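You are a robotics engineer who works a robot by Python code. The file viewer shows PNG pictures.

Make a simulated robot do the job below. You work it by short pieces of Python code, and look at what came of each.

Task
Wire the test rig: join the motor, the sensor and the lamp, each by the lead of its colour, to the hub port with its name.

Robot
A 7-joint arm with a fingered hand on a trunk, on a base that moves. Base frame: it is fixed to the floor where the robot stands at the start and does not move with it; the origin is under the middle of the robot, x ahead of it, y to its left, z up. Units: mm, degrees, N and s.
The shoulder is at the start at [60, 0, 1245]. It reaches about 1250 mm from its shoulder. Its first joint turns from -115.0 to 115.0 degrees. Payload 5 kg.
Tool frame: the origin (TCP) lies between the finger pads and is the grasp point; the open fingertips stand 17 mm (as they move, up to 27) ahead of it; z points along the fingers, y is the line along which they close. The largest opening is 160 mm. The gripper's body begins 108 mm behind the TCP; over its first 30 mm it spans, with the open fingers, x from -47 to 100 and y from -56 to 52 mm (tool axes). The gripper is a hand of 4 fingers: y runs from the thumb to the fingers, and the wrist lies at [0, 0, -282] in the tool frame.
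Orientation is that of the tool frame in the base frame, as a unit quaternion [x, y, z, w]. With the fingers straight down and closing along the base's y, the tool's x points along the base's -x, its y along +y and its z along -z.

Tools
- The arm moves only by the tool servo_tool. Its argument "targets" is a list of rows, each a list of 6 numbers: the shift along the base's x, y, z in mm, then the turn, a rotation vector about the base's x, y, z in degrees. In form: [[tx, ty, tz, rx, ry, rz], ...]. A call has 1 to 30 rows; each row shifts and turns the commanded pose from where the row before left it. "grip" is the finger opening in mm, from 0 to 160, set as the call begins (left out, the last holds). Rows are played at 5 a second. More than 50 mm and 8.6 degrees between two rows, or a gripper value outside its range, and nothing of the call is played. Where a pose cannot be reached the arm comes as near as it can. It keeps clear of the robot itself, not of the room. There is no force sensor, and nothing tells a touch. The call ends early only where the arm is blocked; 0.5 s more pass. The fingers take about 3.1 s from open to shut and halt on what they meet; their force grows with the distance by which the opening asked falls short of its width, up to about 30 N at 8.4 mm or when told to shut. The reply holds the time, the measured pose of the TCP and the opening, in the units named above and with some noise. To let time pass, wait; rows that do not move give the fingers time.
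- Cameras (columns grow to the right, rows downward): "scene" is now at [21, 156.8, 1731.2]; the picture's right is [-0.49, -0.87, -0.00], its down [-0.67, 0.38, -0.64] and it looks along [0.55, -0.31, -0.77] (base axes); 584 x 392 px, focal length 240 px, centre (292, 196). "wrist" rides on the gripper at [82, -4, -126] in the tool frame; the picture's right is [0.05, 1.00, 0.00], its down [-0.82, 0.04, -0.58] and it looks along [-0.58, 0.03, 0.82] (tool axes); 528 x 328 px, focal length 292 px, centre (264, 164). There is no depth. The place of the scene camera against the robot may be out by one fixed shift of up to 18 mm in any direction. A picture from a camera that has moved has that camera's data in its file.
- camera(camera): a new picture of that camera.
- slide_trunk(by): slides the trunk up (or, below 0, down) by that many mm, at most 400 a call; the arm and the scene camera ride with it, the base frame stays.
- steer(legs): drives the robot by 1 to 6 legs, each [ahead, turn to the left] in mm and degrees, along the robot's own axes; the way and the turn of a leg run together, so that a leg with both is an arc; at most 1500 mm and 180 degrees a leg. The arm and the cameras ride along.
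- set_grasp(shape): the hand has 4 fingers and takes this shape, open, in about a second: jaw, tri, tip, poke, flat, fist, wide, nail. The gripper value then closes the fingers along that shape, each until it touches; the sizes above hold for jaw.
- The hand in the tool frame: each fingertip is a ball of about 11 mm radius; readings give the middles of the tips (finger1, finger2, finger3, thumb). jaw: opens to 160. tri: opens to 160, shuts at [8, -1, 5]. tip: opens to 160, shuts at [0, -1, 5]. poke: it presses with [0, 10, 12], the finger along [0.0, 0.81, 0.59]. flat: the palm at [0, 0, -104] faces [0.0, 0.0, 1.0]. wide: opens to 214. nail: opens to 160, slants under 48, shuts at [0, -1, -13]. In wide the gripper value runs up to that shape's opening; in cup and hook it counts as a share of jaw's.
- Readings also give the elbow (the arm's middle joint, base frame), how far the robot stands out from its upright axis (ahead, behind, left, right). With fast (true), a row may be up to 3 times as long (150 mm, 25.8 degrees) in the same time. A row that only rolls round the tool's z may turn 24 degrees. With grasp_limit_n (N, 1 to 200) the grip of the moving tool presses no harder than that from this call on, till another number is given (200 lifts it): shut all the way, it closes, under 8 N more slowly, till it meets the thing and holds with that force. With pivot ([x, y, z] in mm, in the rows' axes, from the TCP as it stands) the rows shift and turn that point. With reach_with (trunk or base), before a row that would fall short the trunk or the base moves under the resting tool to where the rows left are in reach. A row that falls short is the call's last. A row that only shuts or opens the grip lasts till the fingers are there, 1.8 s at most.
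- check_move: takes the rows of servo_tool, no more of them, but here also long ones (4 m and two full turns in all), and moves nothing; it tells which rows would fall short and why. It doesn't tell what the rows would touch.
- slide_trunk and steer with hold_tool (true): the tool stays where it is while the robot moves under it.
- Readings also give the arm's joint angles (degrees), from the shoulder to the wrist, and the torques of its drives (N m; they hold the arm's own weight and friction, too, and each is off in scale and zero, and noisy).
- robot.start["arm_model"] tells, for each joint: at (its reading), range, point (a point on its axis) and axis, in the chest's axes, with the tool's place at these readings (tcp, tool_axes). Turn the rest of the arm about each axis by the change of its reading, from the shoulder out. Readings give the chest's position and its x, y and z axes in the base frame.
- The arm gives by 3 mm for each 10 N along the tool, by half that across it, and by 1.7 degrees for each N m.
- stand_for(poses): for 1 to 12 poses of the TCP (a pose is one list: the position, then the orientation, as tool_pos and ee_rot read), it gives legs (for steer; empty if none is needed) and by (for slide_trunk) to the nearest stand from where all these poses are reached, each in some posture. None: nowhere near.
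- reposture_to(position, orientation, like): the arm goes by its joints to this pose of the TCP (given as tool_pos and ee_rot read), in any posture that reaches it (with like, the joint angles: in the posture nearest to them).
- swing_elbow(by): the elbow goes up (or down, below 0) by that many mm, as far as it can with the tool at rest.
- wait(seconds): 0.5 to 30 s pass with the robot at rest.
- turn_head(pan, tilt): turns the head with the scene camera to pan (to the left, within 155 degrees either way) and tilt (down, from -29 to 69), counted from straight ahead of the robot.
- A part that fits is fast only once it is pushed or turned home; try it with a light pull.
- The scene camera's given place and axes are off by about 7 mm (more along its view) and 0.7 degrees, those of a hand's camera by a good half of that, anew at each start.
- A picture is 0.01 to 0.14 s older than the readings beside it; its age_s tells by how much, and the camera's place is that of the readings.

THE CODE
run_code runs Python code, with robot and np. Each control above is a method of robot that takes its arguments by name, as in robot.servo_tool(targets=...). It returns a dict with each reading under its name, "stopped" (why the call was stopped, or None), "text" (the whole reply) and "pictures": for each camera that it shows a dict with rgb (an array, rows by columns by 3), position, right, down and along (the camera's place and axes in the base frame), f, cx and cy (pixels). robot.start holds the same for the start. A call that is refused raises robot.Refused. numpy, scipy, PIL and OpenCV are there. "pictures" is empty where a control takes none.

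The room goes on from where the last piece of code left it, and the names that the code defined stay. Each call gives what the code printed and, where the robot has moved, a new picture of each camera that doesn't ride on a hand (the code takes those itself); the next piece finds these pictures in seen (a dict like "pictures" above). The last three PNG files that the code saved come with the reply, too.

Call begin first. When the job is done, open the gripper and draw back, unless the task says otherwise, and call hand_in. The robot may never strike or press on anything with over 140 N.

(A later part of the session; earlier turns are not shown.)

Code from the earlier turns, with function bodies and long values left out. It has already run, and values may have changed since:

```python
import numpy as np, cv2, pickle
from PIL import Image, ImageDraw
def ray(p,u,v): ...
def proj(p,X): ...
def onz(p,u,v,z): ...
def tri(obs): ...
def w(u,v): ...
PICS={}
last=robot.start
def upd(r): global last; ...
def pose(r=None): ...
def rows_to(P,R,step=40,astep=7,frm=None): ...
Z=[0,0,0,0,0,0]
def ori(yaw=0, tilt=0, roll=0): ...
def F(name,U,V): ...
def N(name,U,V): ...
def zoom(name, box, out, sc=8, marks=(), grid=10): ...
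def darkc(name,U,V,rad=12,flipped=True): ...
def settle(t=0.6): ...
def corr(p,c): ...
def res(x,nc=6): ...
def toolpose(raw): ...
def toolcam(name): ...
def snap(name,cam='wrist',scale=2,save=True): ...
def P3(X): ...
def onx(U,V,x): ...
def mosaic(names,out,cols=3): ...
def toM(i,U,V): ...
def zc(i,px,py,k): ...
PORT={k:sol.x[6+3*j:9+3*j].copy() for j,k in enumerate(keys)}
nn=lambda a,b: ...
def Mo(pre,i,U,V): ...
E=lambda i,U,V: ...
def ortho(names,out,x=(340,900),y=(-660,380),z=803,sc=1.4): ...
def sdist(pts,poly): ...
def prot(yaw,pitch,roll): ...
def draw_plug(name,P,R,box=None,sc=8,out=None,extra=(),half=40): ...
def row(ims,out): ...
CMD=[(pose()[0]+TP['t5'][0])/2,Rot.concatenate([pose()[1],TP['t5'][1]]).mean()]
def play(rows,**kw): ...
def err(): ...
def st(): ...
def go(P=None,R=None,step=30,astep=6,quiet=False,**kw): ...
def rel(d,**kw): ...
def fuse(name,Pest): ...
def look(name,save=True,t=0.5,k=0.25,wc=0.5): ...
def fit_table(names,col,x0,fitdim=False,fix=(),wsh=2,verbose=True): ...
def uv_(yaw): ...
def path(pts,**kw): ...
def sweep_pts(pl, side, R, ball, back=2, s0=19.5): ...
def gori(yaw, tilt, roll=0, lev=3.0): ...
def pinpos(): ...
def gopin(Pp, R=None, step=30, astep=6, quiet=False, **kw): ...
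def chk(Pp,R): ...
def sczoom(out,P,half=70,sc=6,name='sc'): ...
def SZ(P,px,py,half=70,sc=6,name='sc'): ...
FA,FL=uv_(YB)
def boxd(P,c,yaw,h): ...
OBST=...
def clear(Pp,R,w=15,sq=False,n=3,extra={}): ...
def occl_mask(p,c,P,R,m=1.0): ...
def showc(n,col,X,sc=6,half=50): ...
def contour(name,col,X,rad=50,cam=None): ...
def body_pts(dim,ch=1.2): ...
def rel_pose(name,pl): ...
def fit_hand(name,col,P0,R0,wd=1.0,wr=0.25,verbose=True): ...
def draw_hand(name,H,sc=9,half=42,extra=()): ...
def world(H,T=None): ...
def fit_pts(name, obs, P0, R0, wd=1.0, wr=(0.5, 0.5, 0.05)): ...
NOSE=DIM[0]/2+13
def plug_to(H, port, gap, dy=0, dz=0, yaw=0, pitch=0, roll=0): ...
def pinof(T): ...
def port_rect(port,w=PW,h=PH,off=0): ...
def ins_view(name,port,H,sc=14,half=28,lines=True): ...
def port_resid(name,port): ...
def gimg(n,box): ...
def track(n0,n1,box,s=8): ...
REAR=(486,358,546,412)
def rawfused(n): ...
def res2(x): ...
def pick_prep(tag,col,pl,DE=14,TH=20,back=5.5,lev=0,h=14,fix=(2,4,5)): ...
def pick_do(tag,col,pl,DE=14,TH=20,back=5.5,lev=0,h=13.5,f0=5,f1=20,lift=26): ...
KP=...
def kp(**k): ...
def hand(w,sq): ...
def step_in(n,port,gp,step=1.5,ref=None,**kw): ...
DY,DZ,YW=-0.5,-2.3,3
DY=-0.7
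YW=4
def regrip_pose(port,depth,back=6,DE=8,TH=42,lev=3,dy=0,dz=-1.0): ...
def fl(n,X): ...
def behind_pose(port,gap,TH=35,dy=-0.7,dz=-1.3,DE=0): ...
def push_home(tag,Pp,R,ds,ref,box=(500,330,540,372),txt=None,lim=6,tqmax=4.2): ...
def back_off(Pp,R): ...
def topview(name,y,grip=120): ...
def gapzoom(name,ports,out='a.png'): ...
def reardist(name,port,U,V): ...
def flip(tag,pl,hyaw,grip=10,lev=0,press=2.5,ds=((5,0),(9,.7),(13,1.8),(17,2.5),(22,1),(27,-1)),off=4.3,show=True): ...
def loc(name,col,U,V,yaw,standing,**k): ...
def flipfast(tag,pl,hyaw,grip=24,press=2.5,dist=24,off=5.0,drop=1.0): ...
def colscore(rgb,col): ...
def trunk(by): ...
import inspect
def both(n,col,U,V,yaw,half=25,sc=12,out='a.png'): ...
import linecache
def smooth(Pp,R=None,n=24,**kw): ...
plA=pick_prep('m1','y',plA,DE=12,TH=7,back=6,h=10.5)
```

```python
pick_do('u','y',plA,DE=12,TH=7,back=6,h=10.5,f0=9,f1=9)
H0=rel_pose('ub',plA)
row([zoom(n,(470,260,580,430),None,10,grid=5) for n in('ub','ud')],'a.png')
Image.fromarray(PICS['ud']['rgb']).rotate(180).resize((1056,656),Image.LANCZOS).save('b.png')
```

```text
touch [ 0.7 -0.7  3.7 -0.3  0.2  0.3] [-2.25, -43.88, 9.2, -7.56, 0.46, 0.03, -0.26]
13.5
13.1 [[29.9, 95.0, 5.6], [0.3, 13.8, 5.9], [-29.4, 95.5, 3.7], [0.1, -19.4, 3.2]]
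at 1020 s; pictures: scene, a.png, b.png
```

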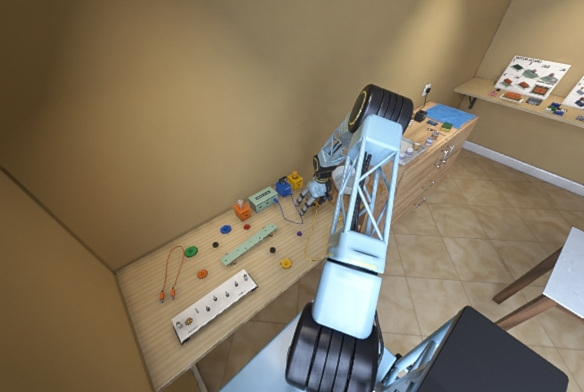

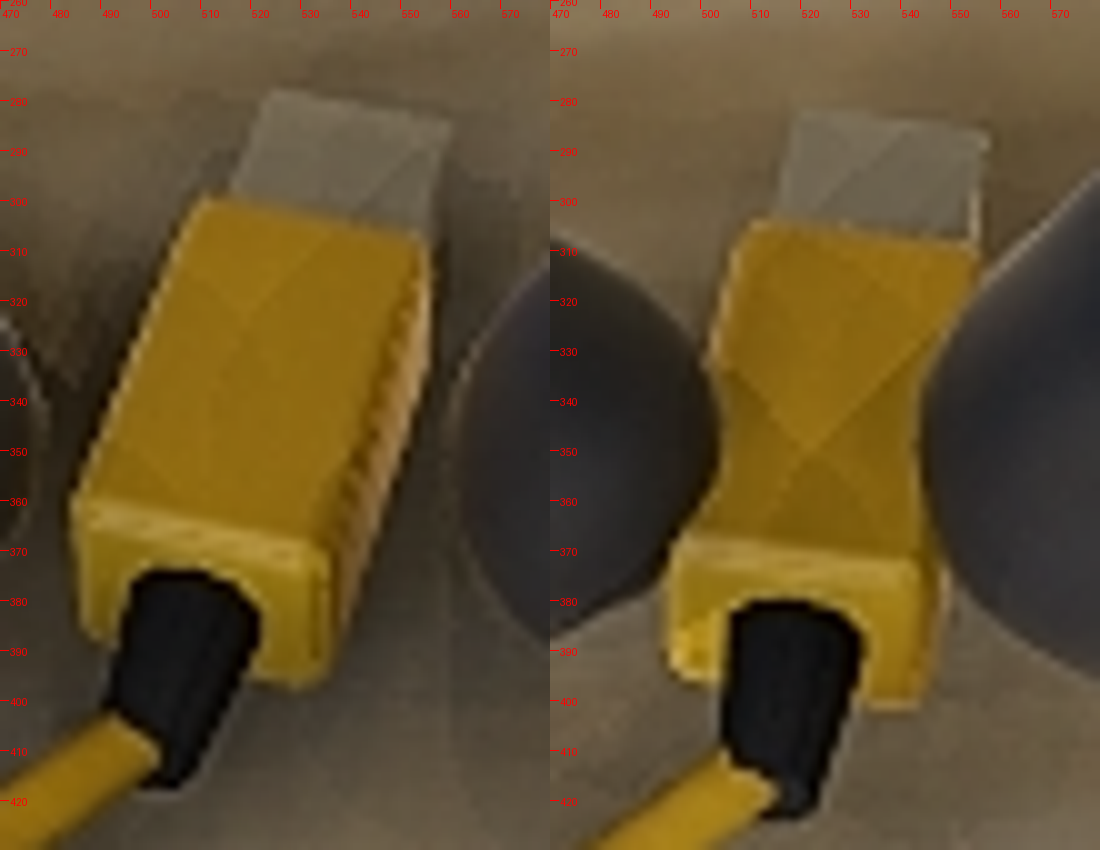

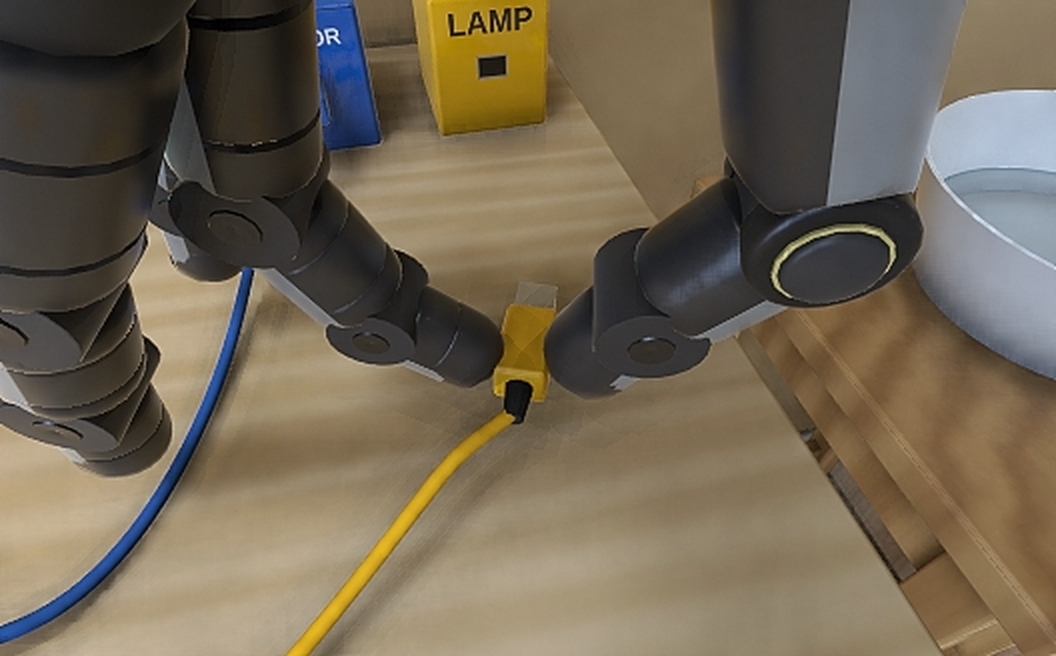

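```python
Hb=fit_pts('ub',kp(FTL=(510.5,299.5),FTR=(555.5,307.5),RBL=(487,387),RBR=(535,397),ML=(524,277.5),MR=(560.5,284.5),REL=(502,411)),*H0,wd=.5,wr=(3,3,.03))
H=fit_pts('ud',kp(FTL=(509,304),FTR=(555.5,309),RBL=(494.5,395.5),RBR=(544.5,401.5),ML=(519.5,281.5),MR=(557.5,286),REL=(516,417)),*Hb,wd=.5,wr=(.4,.4,.03))
print(Hb[0],H[0],world(H)[2],CMD[1].as_euler('ZYX',degrees=True))
OBST['pSd']=(PORT['dS']-13*FA-[0,0,1.5],-1.87,[13,7.3,6])
DY,DZ,YW=-0.6,-2.3,3
for gp in (20,0,-4,-7,-10):
    T=plug_to(H,'dL',gp,dz=DZ,yaw=YW); print(gp,pinof(T).round(1),clear(pinof(T),T[1],12,1,4))
T=plug_to(H,'dL',0,dz=DZ,yaw=YW)
for k in ('f1_0','f3_0'): print(k,(T[0]+T[1].apply(hand(12,1)[k][0])).round(1))
print(chk(pinof(T),T[1]))
```

```text
change [-0.8 -0.1  0.4  0.   0.   1.7] res [ 0.   0.2 -0.3 -0.1 -0.2 -0.3 -0.1 -0.4  0.3  0.2 -0.1  0.2  0.4  0.2  0.4  0.   0.1  0.1]
change [ 1.2 -1.3  0.4  0.3  0.1  6.1] res [-0.3 -0.2 -0.4 -0.3 -0.6  0.2 -0.1  0.1  0.4  0.   0.4  0.2  0.6 -0.  -0.2  0.1  0.1  0.2]
[-4.735 -0.712 14.425] [-3.55  -1.991 14.839] [-24.628  -0.065   0.654] [159.805   6.977 179.967]
20 [ 702.  -578.7  840.1] [(-0.6, 'f3_0', 'pSd'), (18.2, 'f3_1', 'pSd'), (22.2, 'f3_0', 'sensor'), (22.4, 'f3_1', 'sensor')]
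0 [ 722.  -579.4  840.1] [(-3.5, 'f3_0', 'pSd'), (2.2, 'f3_0', 'sensor'), (2.4, 'f3_1', 'sensor'), (15.2, 'thi', 'lamp')]
-4 [ 726.  -579.5  840.1] [(-3.5, 'f3_0', 'pSd'), (-1.8, 'f3_0', 'sensor'), (-1.6, 'f3_1', 'sensor'), (11.3, 'thi', 'lamp')]
-7 [ 729.  -579.6  840.1] [(-4.8, 'f3_0', 'sensor'), (-4.6, 'f3_1', 'sensor'), (-3.5, 'f3_0', 'pSd'), (8.3, 'thi', 'lamp')]
-10 [ 732.  -579.7  840.1] [(-7.8, 'f3_0', 'sensor'), (-7.5, 'f3_1', 'sensor'), (-3.5, 'f3_0', 'pSd'), (5.3, 'thi', 'lamp')]
f1_0 [ 683.1 -488.9  836.6]
f3_0 [ 742.4 -483.1  843.9]
every row is in reach
fingertips at the last pose, as now bent (base frame): [[683.0, -488.0, 836.0], [721.0, -566.0, 839.0], [742.0, -482.0, 844.0], [723.0, -599.0, 843.0]]
None
at 1020 s; pictures: scene
```

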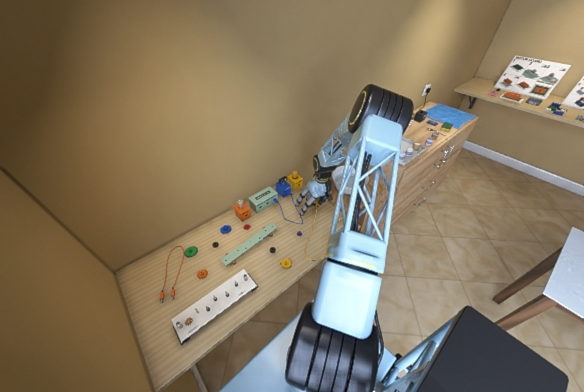

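```python
gopin([600,-560,865],None,step=10,quiet=True)
T=plug_to(H,'dL',20,dz=22,yaw=YW); go(*T,step=8,quiet=True)
step_in('i0','dL',20,4); print(port_resid('i0','dL'),last['fingertips'])
REAR=(486,364,552,418)
print('moved in hand',track('ud','i0',REAR),track('ud','i0',(505,296,560,320)))
step_in('i1','dL',4,3,ref='i0'); print(last['fingertips'])
row([ins_view('i0','dL',H,sc=9,half=42),ins_view('i1','dL',H,lines=False,sc=13,half=28)],'a.png')
snap('i1')
```

```text
i0 20 err [-0.7 -0.5  0.9] w 11.8 tq [0.36, -0.28, -0.26] rear 
[ 0.96 -1.19] [[29.9, 95.0, 5.6], [0.3, 13.8, 5.9], [-29.4, 95.5, 3.7], [-0.4, -18.9, 4.2]]
moved in hand [-1.   0.5] [-0.5  0.5]
i1 4 err [ 0.3 -0.6  0.9] w 11.8 tq [0.13, -0.44, -0.15] rear [0. 0.]
[[29.9, 95.0, 5.6], [0.3, 13.8, 5.9], [-30.2, 96.6, 2.8], [-0.4, -18.9, 4.2]]
i0 gap 20.3 left -0.9 up -1.8 ypr [2.9 0.1 0.1]
i1 gap 3.8 left -0.9 up -1.8 ypr [3.  0.2 0.1]
at 1029 s; pictures: scene, a.png, i1.png
```

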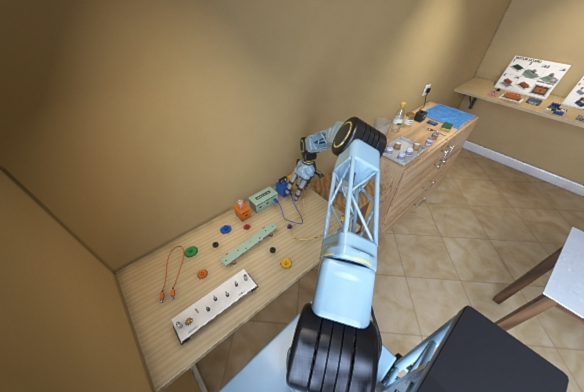

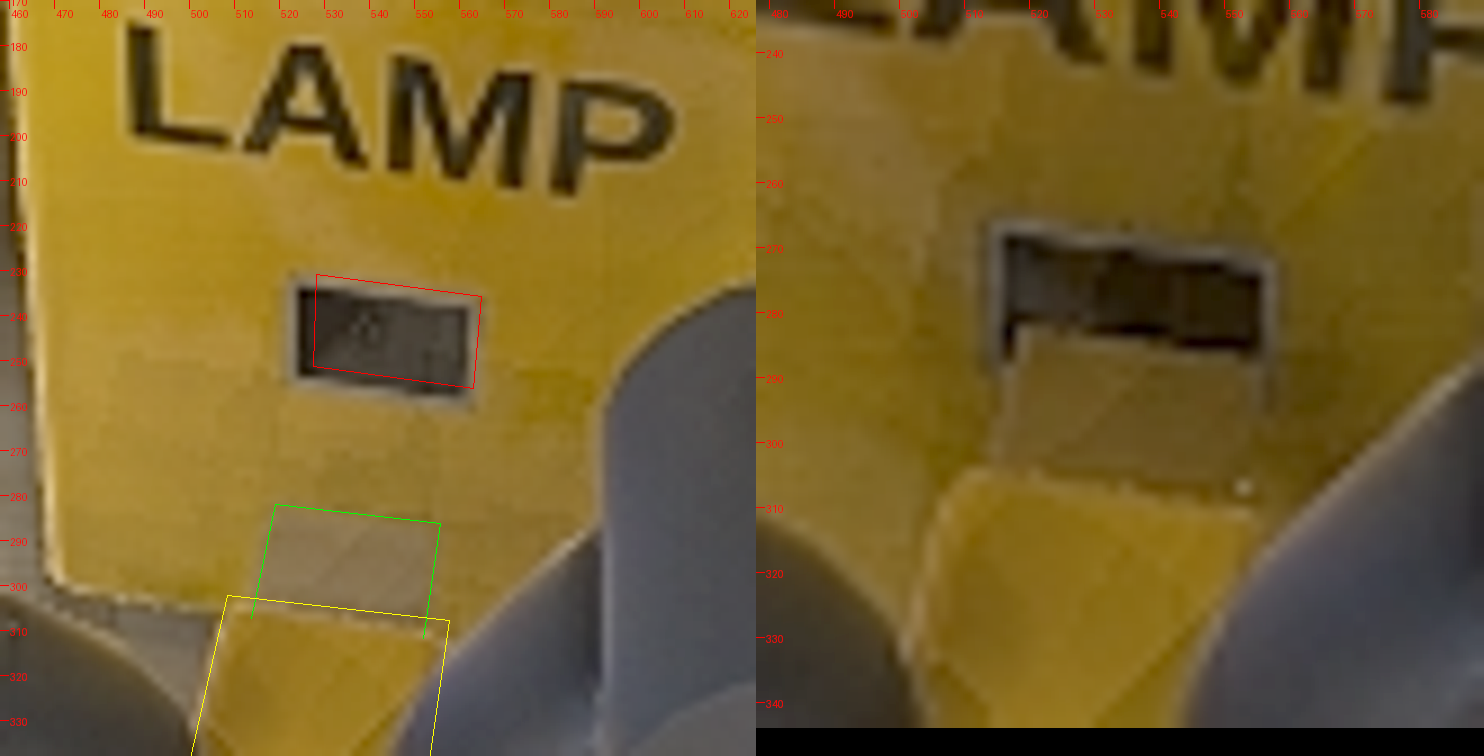

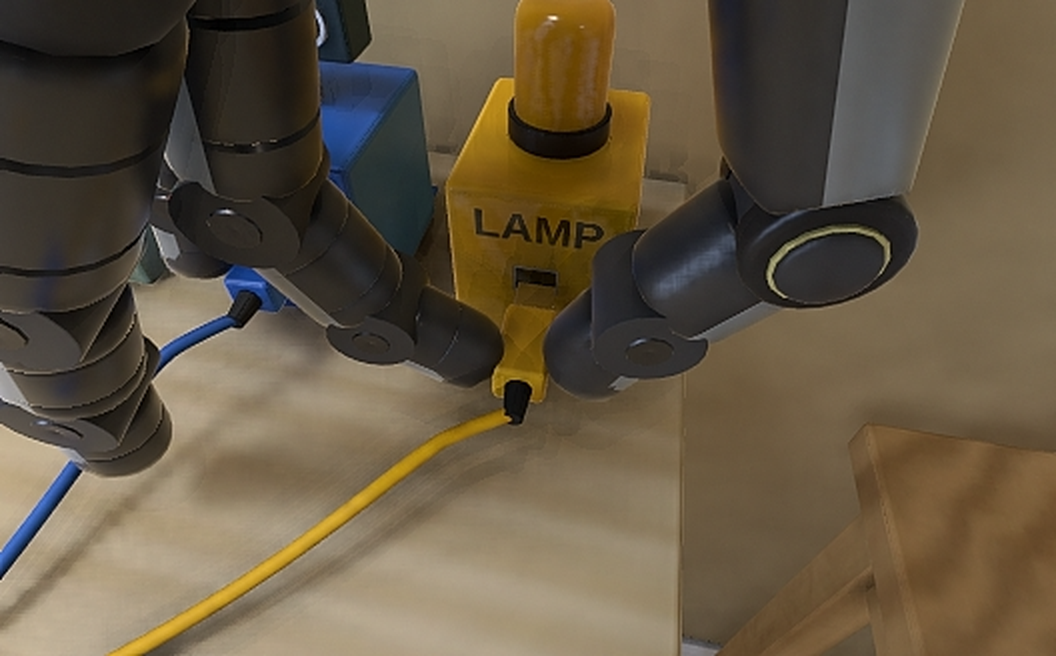

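```python
DY,DZ=0.6,-2.2
step_in('i2','dL',2,1.5,ref='i0'); step_in('i3','dL',0,1,ref='i0'); print(last['fingertips'])
row([ins_view(n,'dL',H,lines=False,sc=16,half=24) for n in['i2','i3']],'a.png')
```

```text
i2 2 err [-0.7  0.3  0.9] w 11.8 tq [0.19, -0.16, -0.25] rear [0. 0.]
i3 0 err [-1.5 -0.5  0.9] w 11.8 tq [0.06, -0.39, -0.18] rear [0. 0.]
[[29.9, 95.0, 5.6], [0.3, 13.8, 5.9], [-29.9, 97.3, 4.1], [-0.4, -18.9, 4.2]]
i2 gap 2.3 left 0.7 up -1.7 ypr [2.9 0.2 0.2]
i3 gap 0.7 left 0.3 up -1.7 ypr [2.9 0.2 0.1]
at 1031 s; pictures: scene, a.png
```

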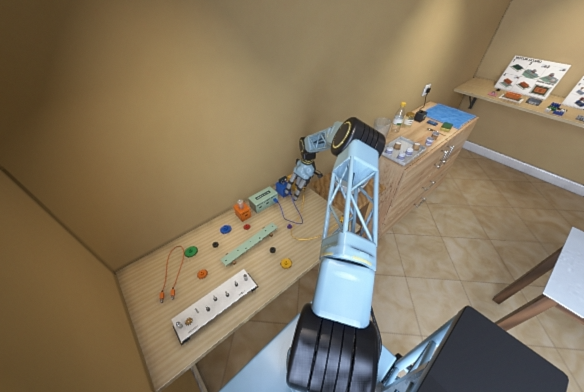

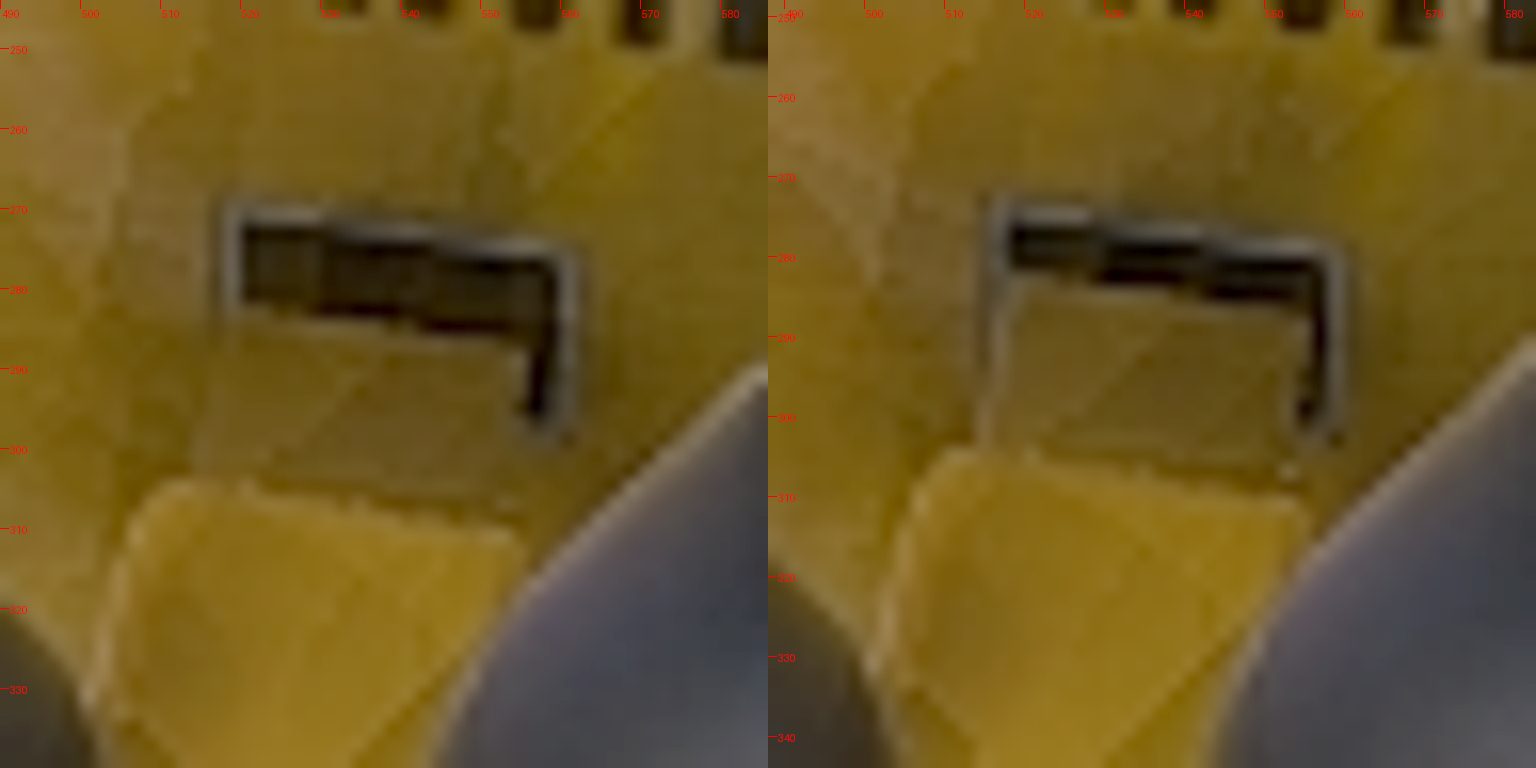

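```python
done=[]
for n,gp in(('i4',-3),('i5',-6),('i6',-8),('i7',-10)):
    if gp<-7: YW=3.5
    step_in(n,'dL',gp,1,ref='i0'); print('   ',last['fingertips'][2]); done.append(n)
    if np.abs(track('i0',n,REAR)).max()>3: break
row([ins_view(n,'dL',H,lines=False,sc=7,half=36) for n in done],'a.png')
```

```text
i4 -3 err [-1.1 -0.8  1.5] w 11.3 tq [0.42, -0.59, -0.34] rear [-0.5  0.5]
    [-29.9, 97.3, 4.1]
i5 -6 err [-3.1  0.1  2.3] w 11.2 tq [0.61, -1.14, -0.24] rear [-1.  1.]
    [-29.9, 97.3, 4.1]
i6 -8 err [-2.3 -1.8  0.7] w 11.2 tq [0.71, -1.17, -0.22] rear [-1.  1.]
    [-29.9, 97.3, 4.1]
i7 -10 err [-4.2 -0.3  1. ] w 11.4 tq [0.86, -2.08, -0.13] rear [-1.   1.5]
    [-29.7, 97.8, 2.4]
i4 gap -2.5 left 0.2 up -1.4 ypr [3.  0.2 0.1]
i5 gap -4.5 left 0.6 up -1.0 ypr [3.  0.1 0.1]
i6 gap -6.8 left -0.2 up -1.9 ypr [ 3.6 -0.1  0.2]
i7 gap -7.8 left 0.6 up -1.8 ypr [ 3.9 -0.2  0.2]
at 1036 s; pictures: scene
```

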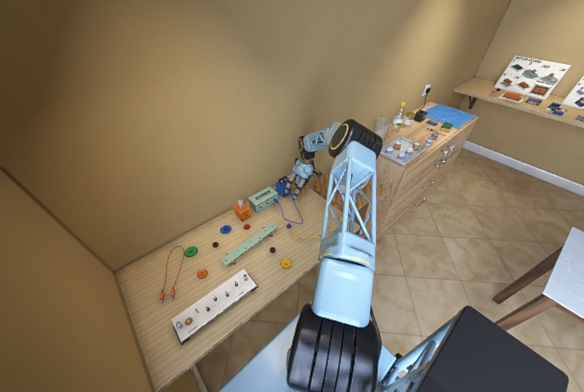

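```python
row([ins_view(n,'dL',H,lines=False,sc=7,half=36) for n in done],'c.png')
```

```text
i4 gap -2.5 left 0.2 up -1.4 ypr [3.  0.2 0.1]
i5 gap -4.5 left 0.6 up -1.0 ypr [3.  0.1 0.1]
i6 gap -6.8 left -0.2 up -1.9 ypr [ 3.6 -0.1  0.2]
i7 gap -7.8 left 0.6 up -1.8 ypr [ 3.9 -0.2  0.2]
at 1036 s; pictures: none, as the robot has not moved
```

```python
import os
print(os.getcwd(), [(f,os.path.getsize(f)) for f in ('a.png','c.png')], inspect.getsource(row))
im=Image.open('c.png'); print(im.size)
im.resize((im.size[0]*3//4,im.size[1]*3//4)).save('d.png')
```

```text
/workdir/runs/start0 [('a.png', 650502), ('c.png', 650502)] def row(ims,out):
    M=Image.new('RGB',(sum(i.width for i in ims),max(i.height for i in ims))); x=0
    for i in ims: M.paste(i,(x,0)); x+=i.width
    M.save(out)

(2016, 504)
at 1036 s; pictures: d.png
```

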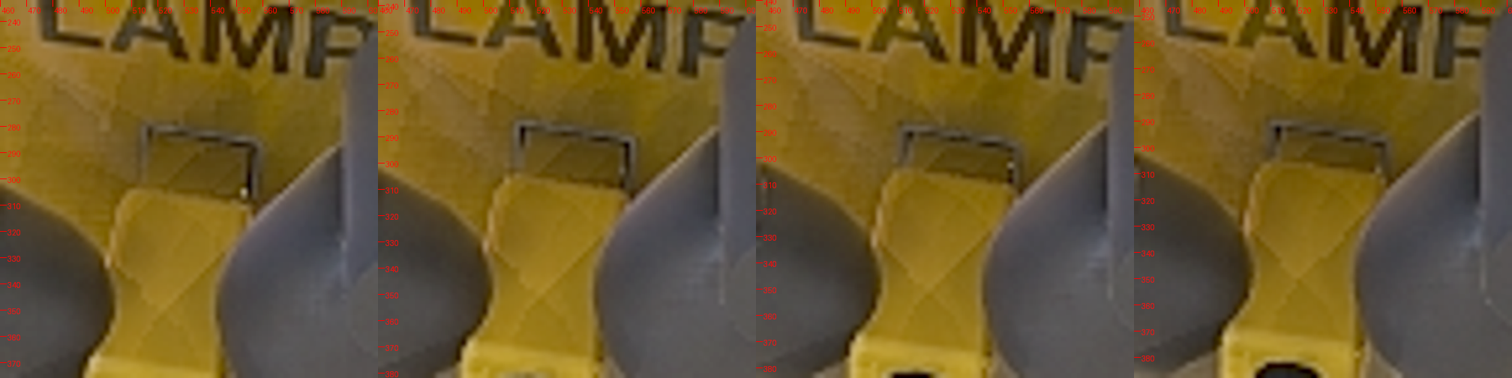

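```python
YW=4; step_in('i8','dL',-11.3,1,ref='i0'); print('   ',last['fingertips'][2])
step_in('i9','dL',-8.8,1,ref='i0')
play([Z],grip=22,grasp_limit_n=200); settle(2.5); look('ia',False)
rel(-4*FA+[0,0,24],step=5,quiet=True); look('ib'); print(last['fingertips'])
row([zoom(n,(440,230,620,450),None,4) for n in['i8','i9','ia','ib']],'a.png')
```

```text
i8 -11.3 err [-4.4 -1.7  1.2] w 11.2 tq [1.26, -2.57, -0.1] rear [-1.   2.5]
    [-29.7, 97.8, 2.4]
i9 -8.8 err [-1.4 -1.4  1.7] w 11.2 tq [0.68, -1.06, -0.17] rear [-1.   1.5]
[[30.6, 122.6, -12.3], [0.4, 21.1, 6.1], [-30.2, 124.1, -14.3], [-0.5, -22.7, 4.0]]
at 1045 s; pictures: scene, ib.png, a.png
```

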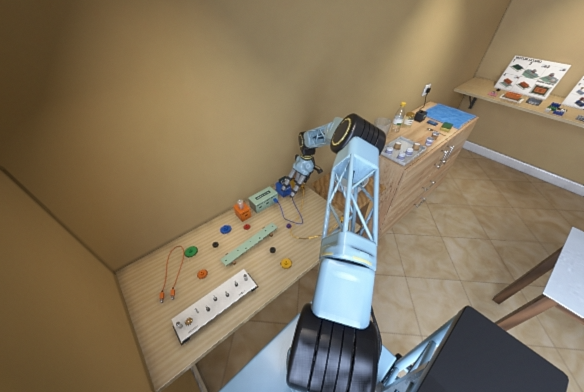

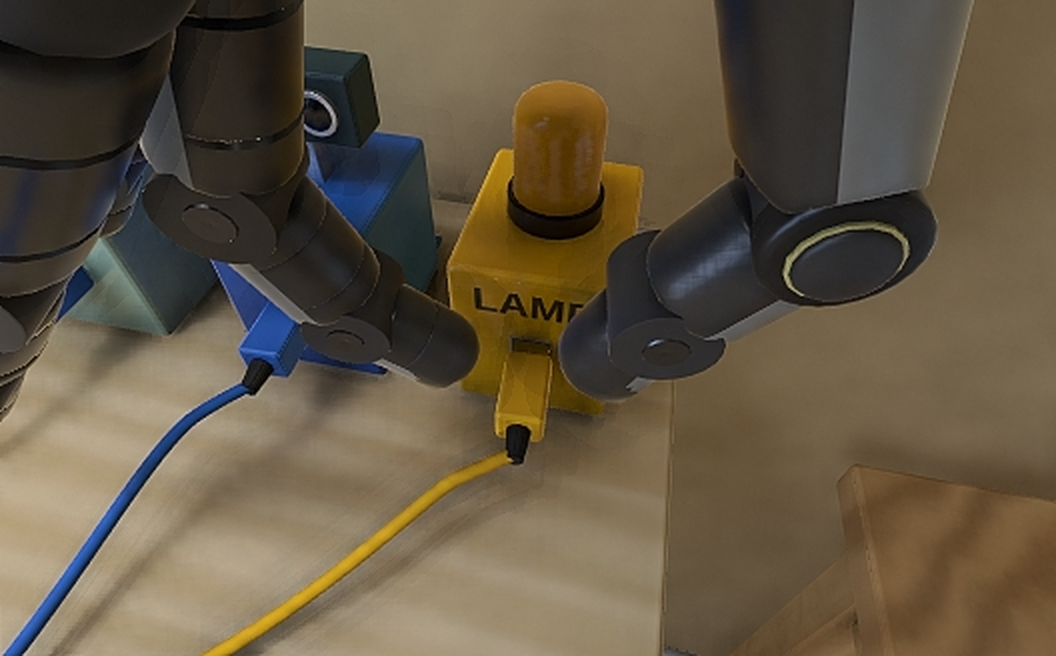

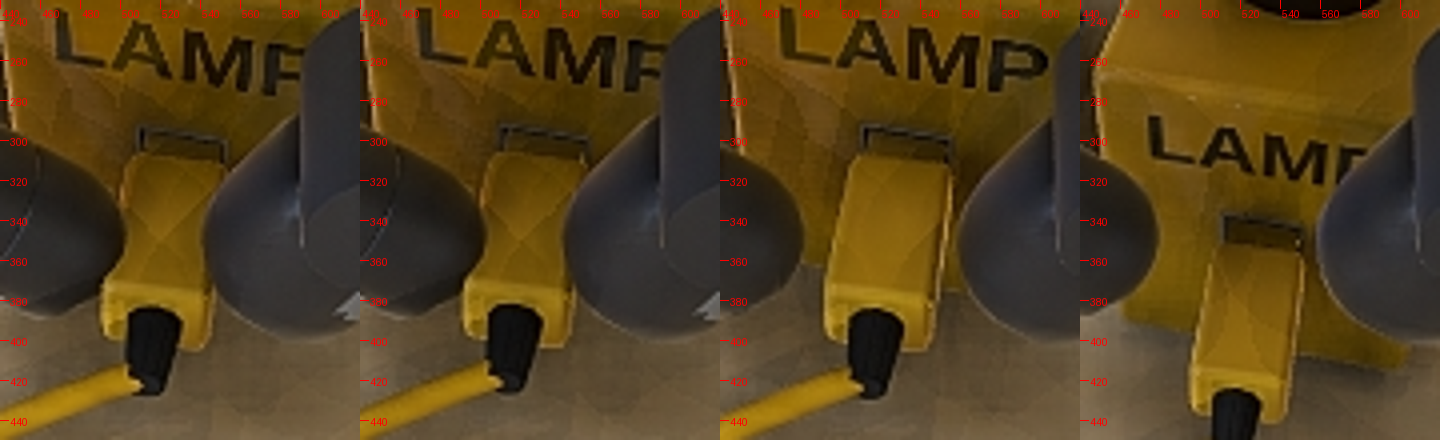

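```python
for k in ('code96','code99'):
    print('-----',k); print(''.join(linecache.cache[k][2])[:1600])
print('rear',reardist('ib','dL',521,414), 'front',reardist('ib','dL',529,353))
for gap in (5.5,0,-3):
    Pp,R=behind_pose('dL',gap,dy=0.4,dz=-0.6); print(gap,Pp.round(1),clear(Pp,R,8,0,4))
chk(Pp,R)
```

```text
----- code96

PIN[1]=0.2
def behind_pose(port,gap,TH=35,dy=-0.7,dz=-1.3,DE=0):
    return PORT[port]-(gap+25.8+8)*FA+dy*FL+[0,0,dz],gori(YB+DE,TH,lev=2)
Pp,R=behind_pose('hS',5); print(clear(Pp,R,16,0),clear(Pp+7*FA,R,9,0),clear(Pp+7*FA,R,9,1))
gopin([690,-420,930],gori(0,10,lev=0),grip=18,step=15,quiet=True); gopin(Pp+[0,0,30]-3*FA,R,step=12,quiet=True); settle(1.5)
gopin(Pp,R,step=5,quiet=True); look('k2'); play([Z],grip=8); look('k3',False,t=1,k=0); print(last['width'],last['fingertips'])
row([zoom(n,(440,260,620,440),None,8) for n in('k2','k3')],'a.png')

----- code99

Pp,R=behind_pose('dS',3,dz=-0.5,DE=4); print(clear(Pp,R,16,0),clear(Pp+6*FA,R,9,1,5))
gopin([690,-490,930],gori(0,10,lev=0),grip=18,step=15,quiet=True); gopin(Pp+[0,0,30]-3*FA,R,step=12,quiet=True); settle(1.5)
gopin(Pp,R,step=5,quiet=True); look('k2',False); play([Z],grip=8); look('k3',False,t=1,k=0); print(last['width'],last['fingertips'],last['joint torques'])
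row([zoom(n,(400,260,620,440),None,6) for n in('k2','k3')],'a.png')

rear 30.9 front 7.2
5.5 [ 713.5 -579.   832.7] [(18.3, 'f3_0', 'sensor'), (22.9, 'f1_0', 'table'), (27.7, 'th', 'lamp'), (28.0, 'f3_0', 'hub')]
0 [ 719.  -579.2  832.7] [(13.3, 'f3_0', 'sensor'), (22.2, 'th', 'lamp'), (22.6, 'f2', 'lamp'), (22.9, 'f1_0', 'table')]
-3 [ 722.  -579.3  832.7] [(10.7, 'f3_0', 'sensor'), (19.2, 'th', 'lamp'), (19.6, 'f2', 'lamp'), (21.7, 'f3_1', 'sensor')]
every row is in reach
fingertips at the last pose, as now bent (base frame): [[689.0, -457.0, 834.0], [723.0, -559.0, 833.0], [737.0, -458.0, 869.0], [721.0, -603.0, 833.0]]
at 1045 s; pictures: scene
```

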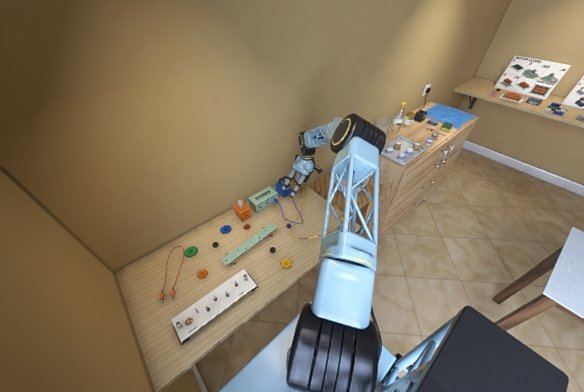

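```python
Pp,R=behind_pose('dL',7,dy=0.4,dz=-0.5,DE=2)
gopin(Pp+[0,0,45]+4*FA,R,step=8,astep=5,quiet=True,grip=24); settle(1)
gopin(Pp+10*FA+[0,0,2],R,step=5,quiet=True); look('k1',False)
gopin(Pp,R,step=3,quiet=True); look('k2',False)
row([zoom(n,(400,240,620,440),None,6) for n in('k1','k2')],'a.png')
```

```text
at 1052 s; pictures: scene, a.png
```

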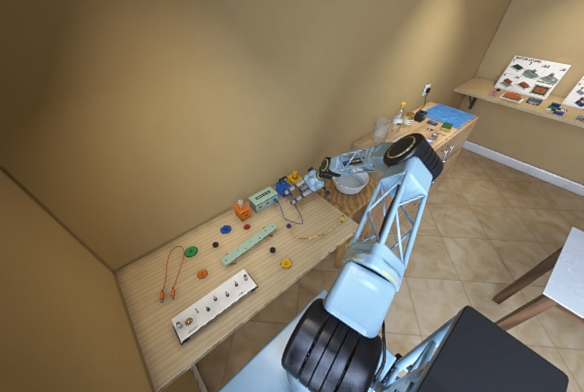

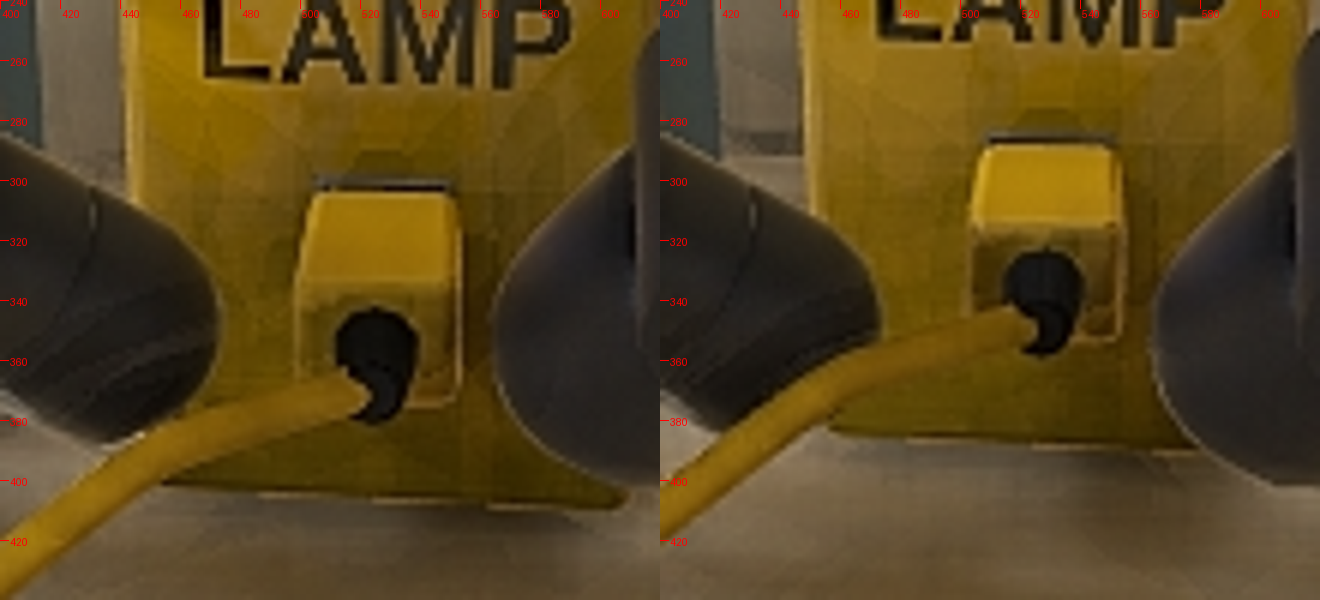

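```python
Pp=Pp-2.3*FL
gopin(Pp,R,step=2,quiet=True); play([Z],grip=8); look('k3',False,t=1,k=0); print(last['width'],last['fingertips'],last['joint torques'])
push_home('n',Pp,R,[3,6,8,10],'k3',box=(498,284,546,322),txt=(470,225,590,252),lim=15)
row([zoom(n,(440,220,620,420),None,5) for n in('k3','n3','n6','n10')],'a.png')
```

```text
7.1 [[30.0, 122.0, -11.5], [-0.1, 15.6, 6.9], [-30.3, 124.9, -15.0], [-0.4, -17.0, 5.2]] [-0.59, -50.24, 17.41, -8.69, 0.51, -0.59, -0.27]
3 moved 3.0 err [-0.1 -0.4 -0.5] w 8.4 tq [-51.76, 18.67, -8.41, 0.67, -0.92, -0.3] rear [-2.   0.5] txt [-2.  0.]
6 moved 4.5 err [-1.6 -1.3 -0.8] w 8.1 tq [-51.88, 21.19, -7.78, 0.89, -1.64, -0.25] rear [-2.5  3. ] txt [-2.5  2.5]
8 moved 8.7 err [ 0.7 -0.2  0.9] w 10.0 tq [-51.16, 18.31, -8.39, 0.53, -0.84, -0.24] rear [-3.5  6. ] txt [-1.5  4.5]
10 moved 8.6 err [-1.4 -0.  -0.2] w 10.0 tq [-49.99, 20.54, -8.9, 0.75, -1.45, -0.26] rear [-4.  6.] txt [-3.  5.]
at 1061 s; pictures: scene, a.png
```

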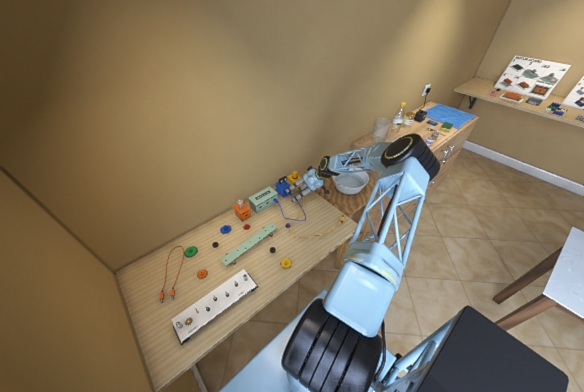

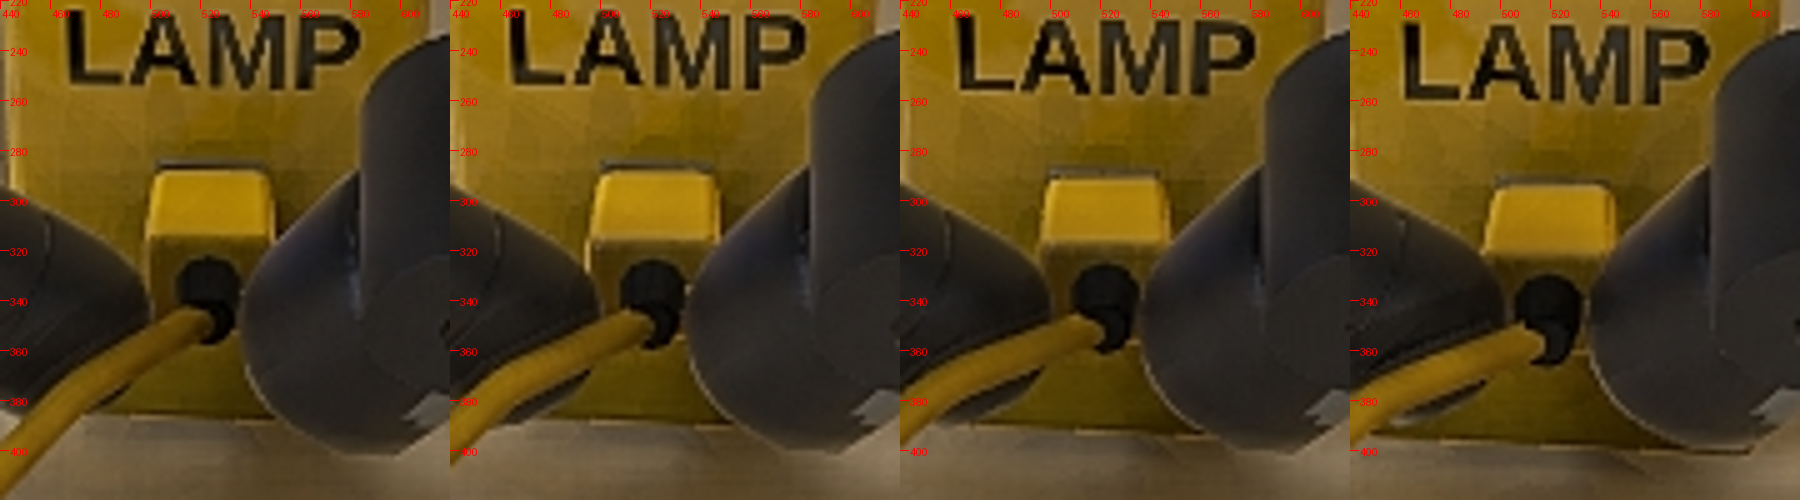

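```python
def push2(tag,Pp,R,ds,ref,box,txt,tq=-4.0,lim=16):
    out=[]
    for d in ds:
        push_home(tag,Pp,R,[d],ref,box=box,txt=txt,lim=lim); out.append(tag+str(d))
        if last['joint torques'][5]<tq or np.abs(track(ref,tag+str(d),box)).max()>lim-1: break
    return out
ns=push2('n',Pp,R,[11.5,13,14.5,16,17.5,19],'k3',(498,284,546,322),(470,225,590,252))
print(last['fingertips'])
row([zoom(n,(440,220,620,420),None,5) for n in ns[-4:]],'a.png')
```

```text
11.5 moved 9.2 err [-2.3 -0.9 -0.5] w 9.8 tq [-52.2, 21.1, -8.41, 0.9, -1.83, -0.22] rear [-5.  6.] txt [-4.   4.5]
13 moved 9.4 err [-3.6  0.   0. ] w 9.8 tq [-51.29, 22.32, -8.95, 1.08, -2.21, -0.27] rear [-4.5  6. ] txt [-3.5  4.5]
14.5 moved 13.8 err [-0.7  0.5 -0.5] w 9.9 tq [-51.19, 19.29, -8.09, 0.82, -1.35, -0.32] rear [-5.5  9.5] txt [-1.  6.]
16 moved 14.2 err [-1.9 -0.2  0.2] w 8.4 tq [-52.08, 20.54, -8.21, 0.78, -1.58, -0.3] rear [-6. 12.] txt [-2.5  8.5]
17.5 moved 15.1 err [-2.4  0.6 -0.5] w 8.5 tq [-51.26, 18.57, -8.81, 0.56, -1.09, -0.26] rear [-7. 14.] txt [-2. 10.]
19 moved 16.6 err [-2.4  0.8 -0.1] w 8.5 tq [-51.05, 19.53, -7.99, 0.8, -1.2, -0.27] rear [-6.5 14. ] txt [-2.  10.5]
[[29.8, 111.7, -5.4], [-0.6, 15.2, 7.0], [-30.1, 111.6, -4.4], [-0.3, -16.0, 4.3]]
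at 1069 s; pictures: scene, a.png
```

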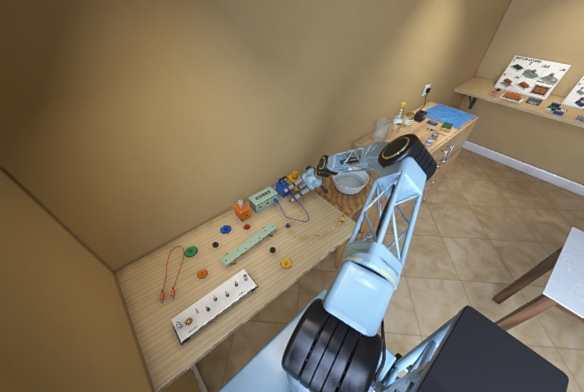

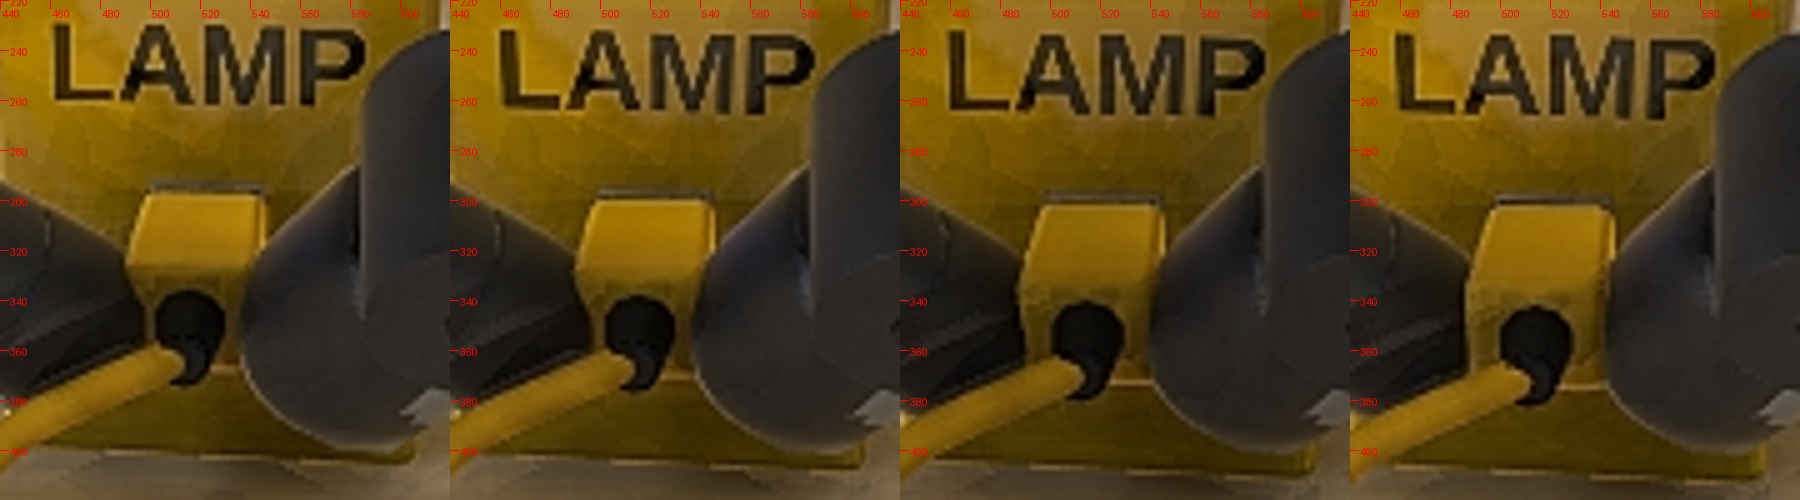

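```python
gopin(Pp+16*FA,R,step=1,quiet=True); play([Z],grip=24,grasp_limit_n=200); settle(2); look('k4',False)
rel([0,0,32],step=6,quiet=True); rel(-15*FA+[0,0,20],step=8,quiet=True)
gopin([725,-580,900],gori(0,-5,lev=0),step=10,quiet=True,grip=70); look('k5',t=1.5)
U,V=fl('k5',PORT['dL']-15*FA)
row([zoom('k4',(440,220,620,420),None,6),zoom('k5',(U-50,V-50,U+50,V+60),None,12,grid=5)],'a.png')
```

```text
at 1081 s; pictures: scene, k5.png, a.png
```

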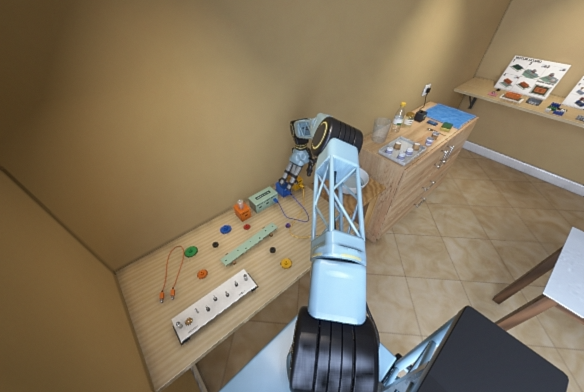

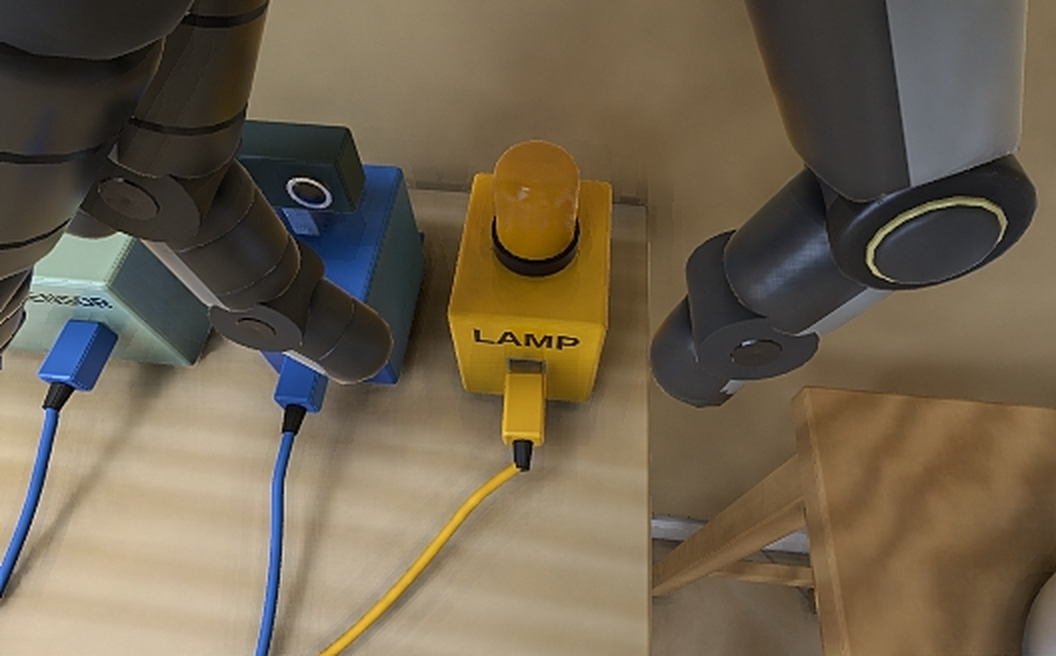

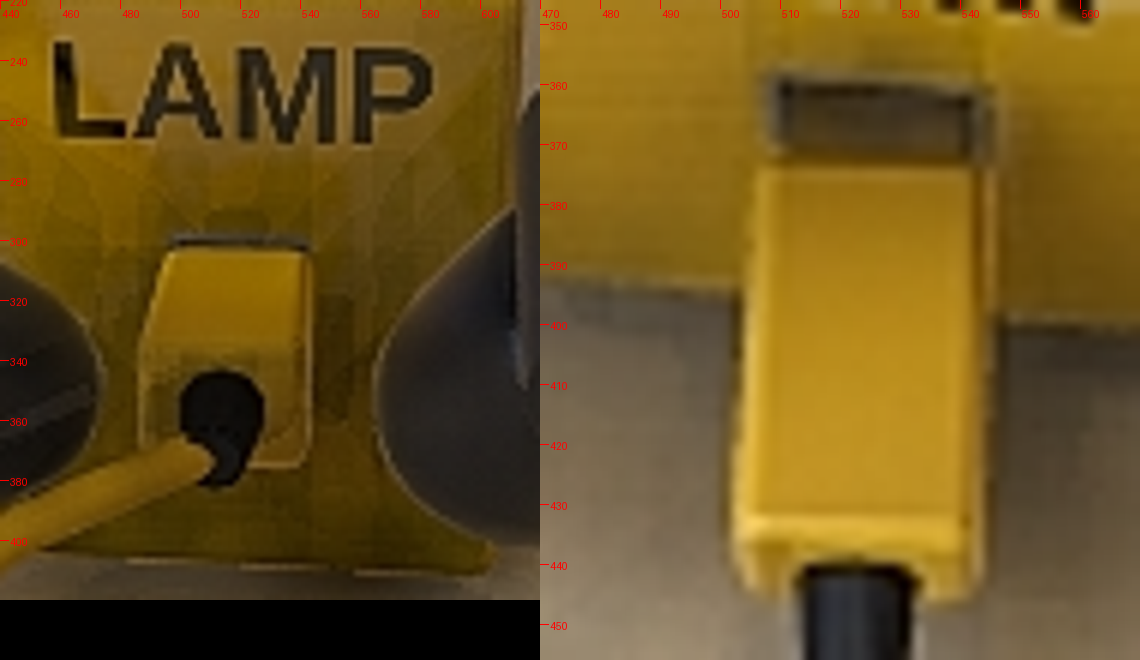

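```python
print('rear',reardist('k5','dL',521.5,432.5))
Pp,R=regrip_pose('dL',6.5,back=5,DE=3,TH=40,lev=2,dy=-1.8,dz=-0.6)
print(clear(Pp,R,22,0),clear(Pp+8*FA,R,12,1,5))
gopin(Pp+[0,0,45]-5*FA,R,step=8,astep=5,quiet=True,grip=23); settle(1.5)
gopin(Pp,R,step=5,quiet=True); look('k2',False,t=1)
zoom('k2',(440,240,620,440),'a.png',8);
```

```text
rear 30.2
[(11.4, 'th', 'lamp'), (12.8, 'f3_0', 'sensor'), (14.5, 'f2', 'lamp')] [(-10.2, 'f3_0', 'sensor'), (3.8, 'th', 'lamp'), (4.2, 'f3_1', 'sensor'), (5.8, 'f1_0', 'table'), (6.1, 'f2', 'lamp')]
at 1088 s; pictures: scene, a.png
```

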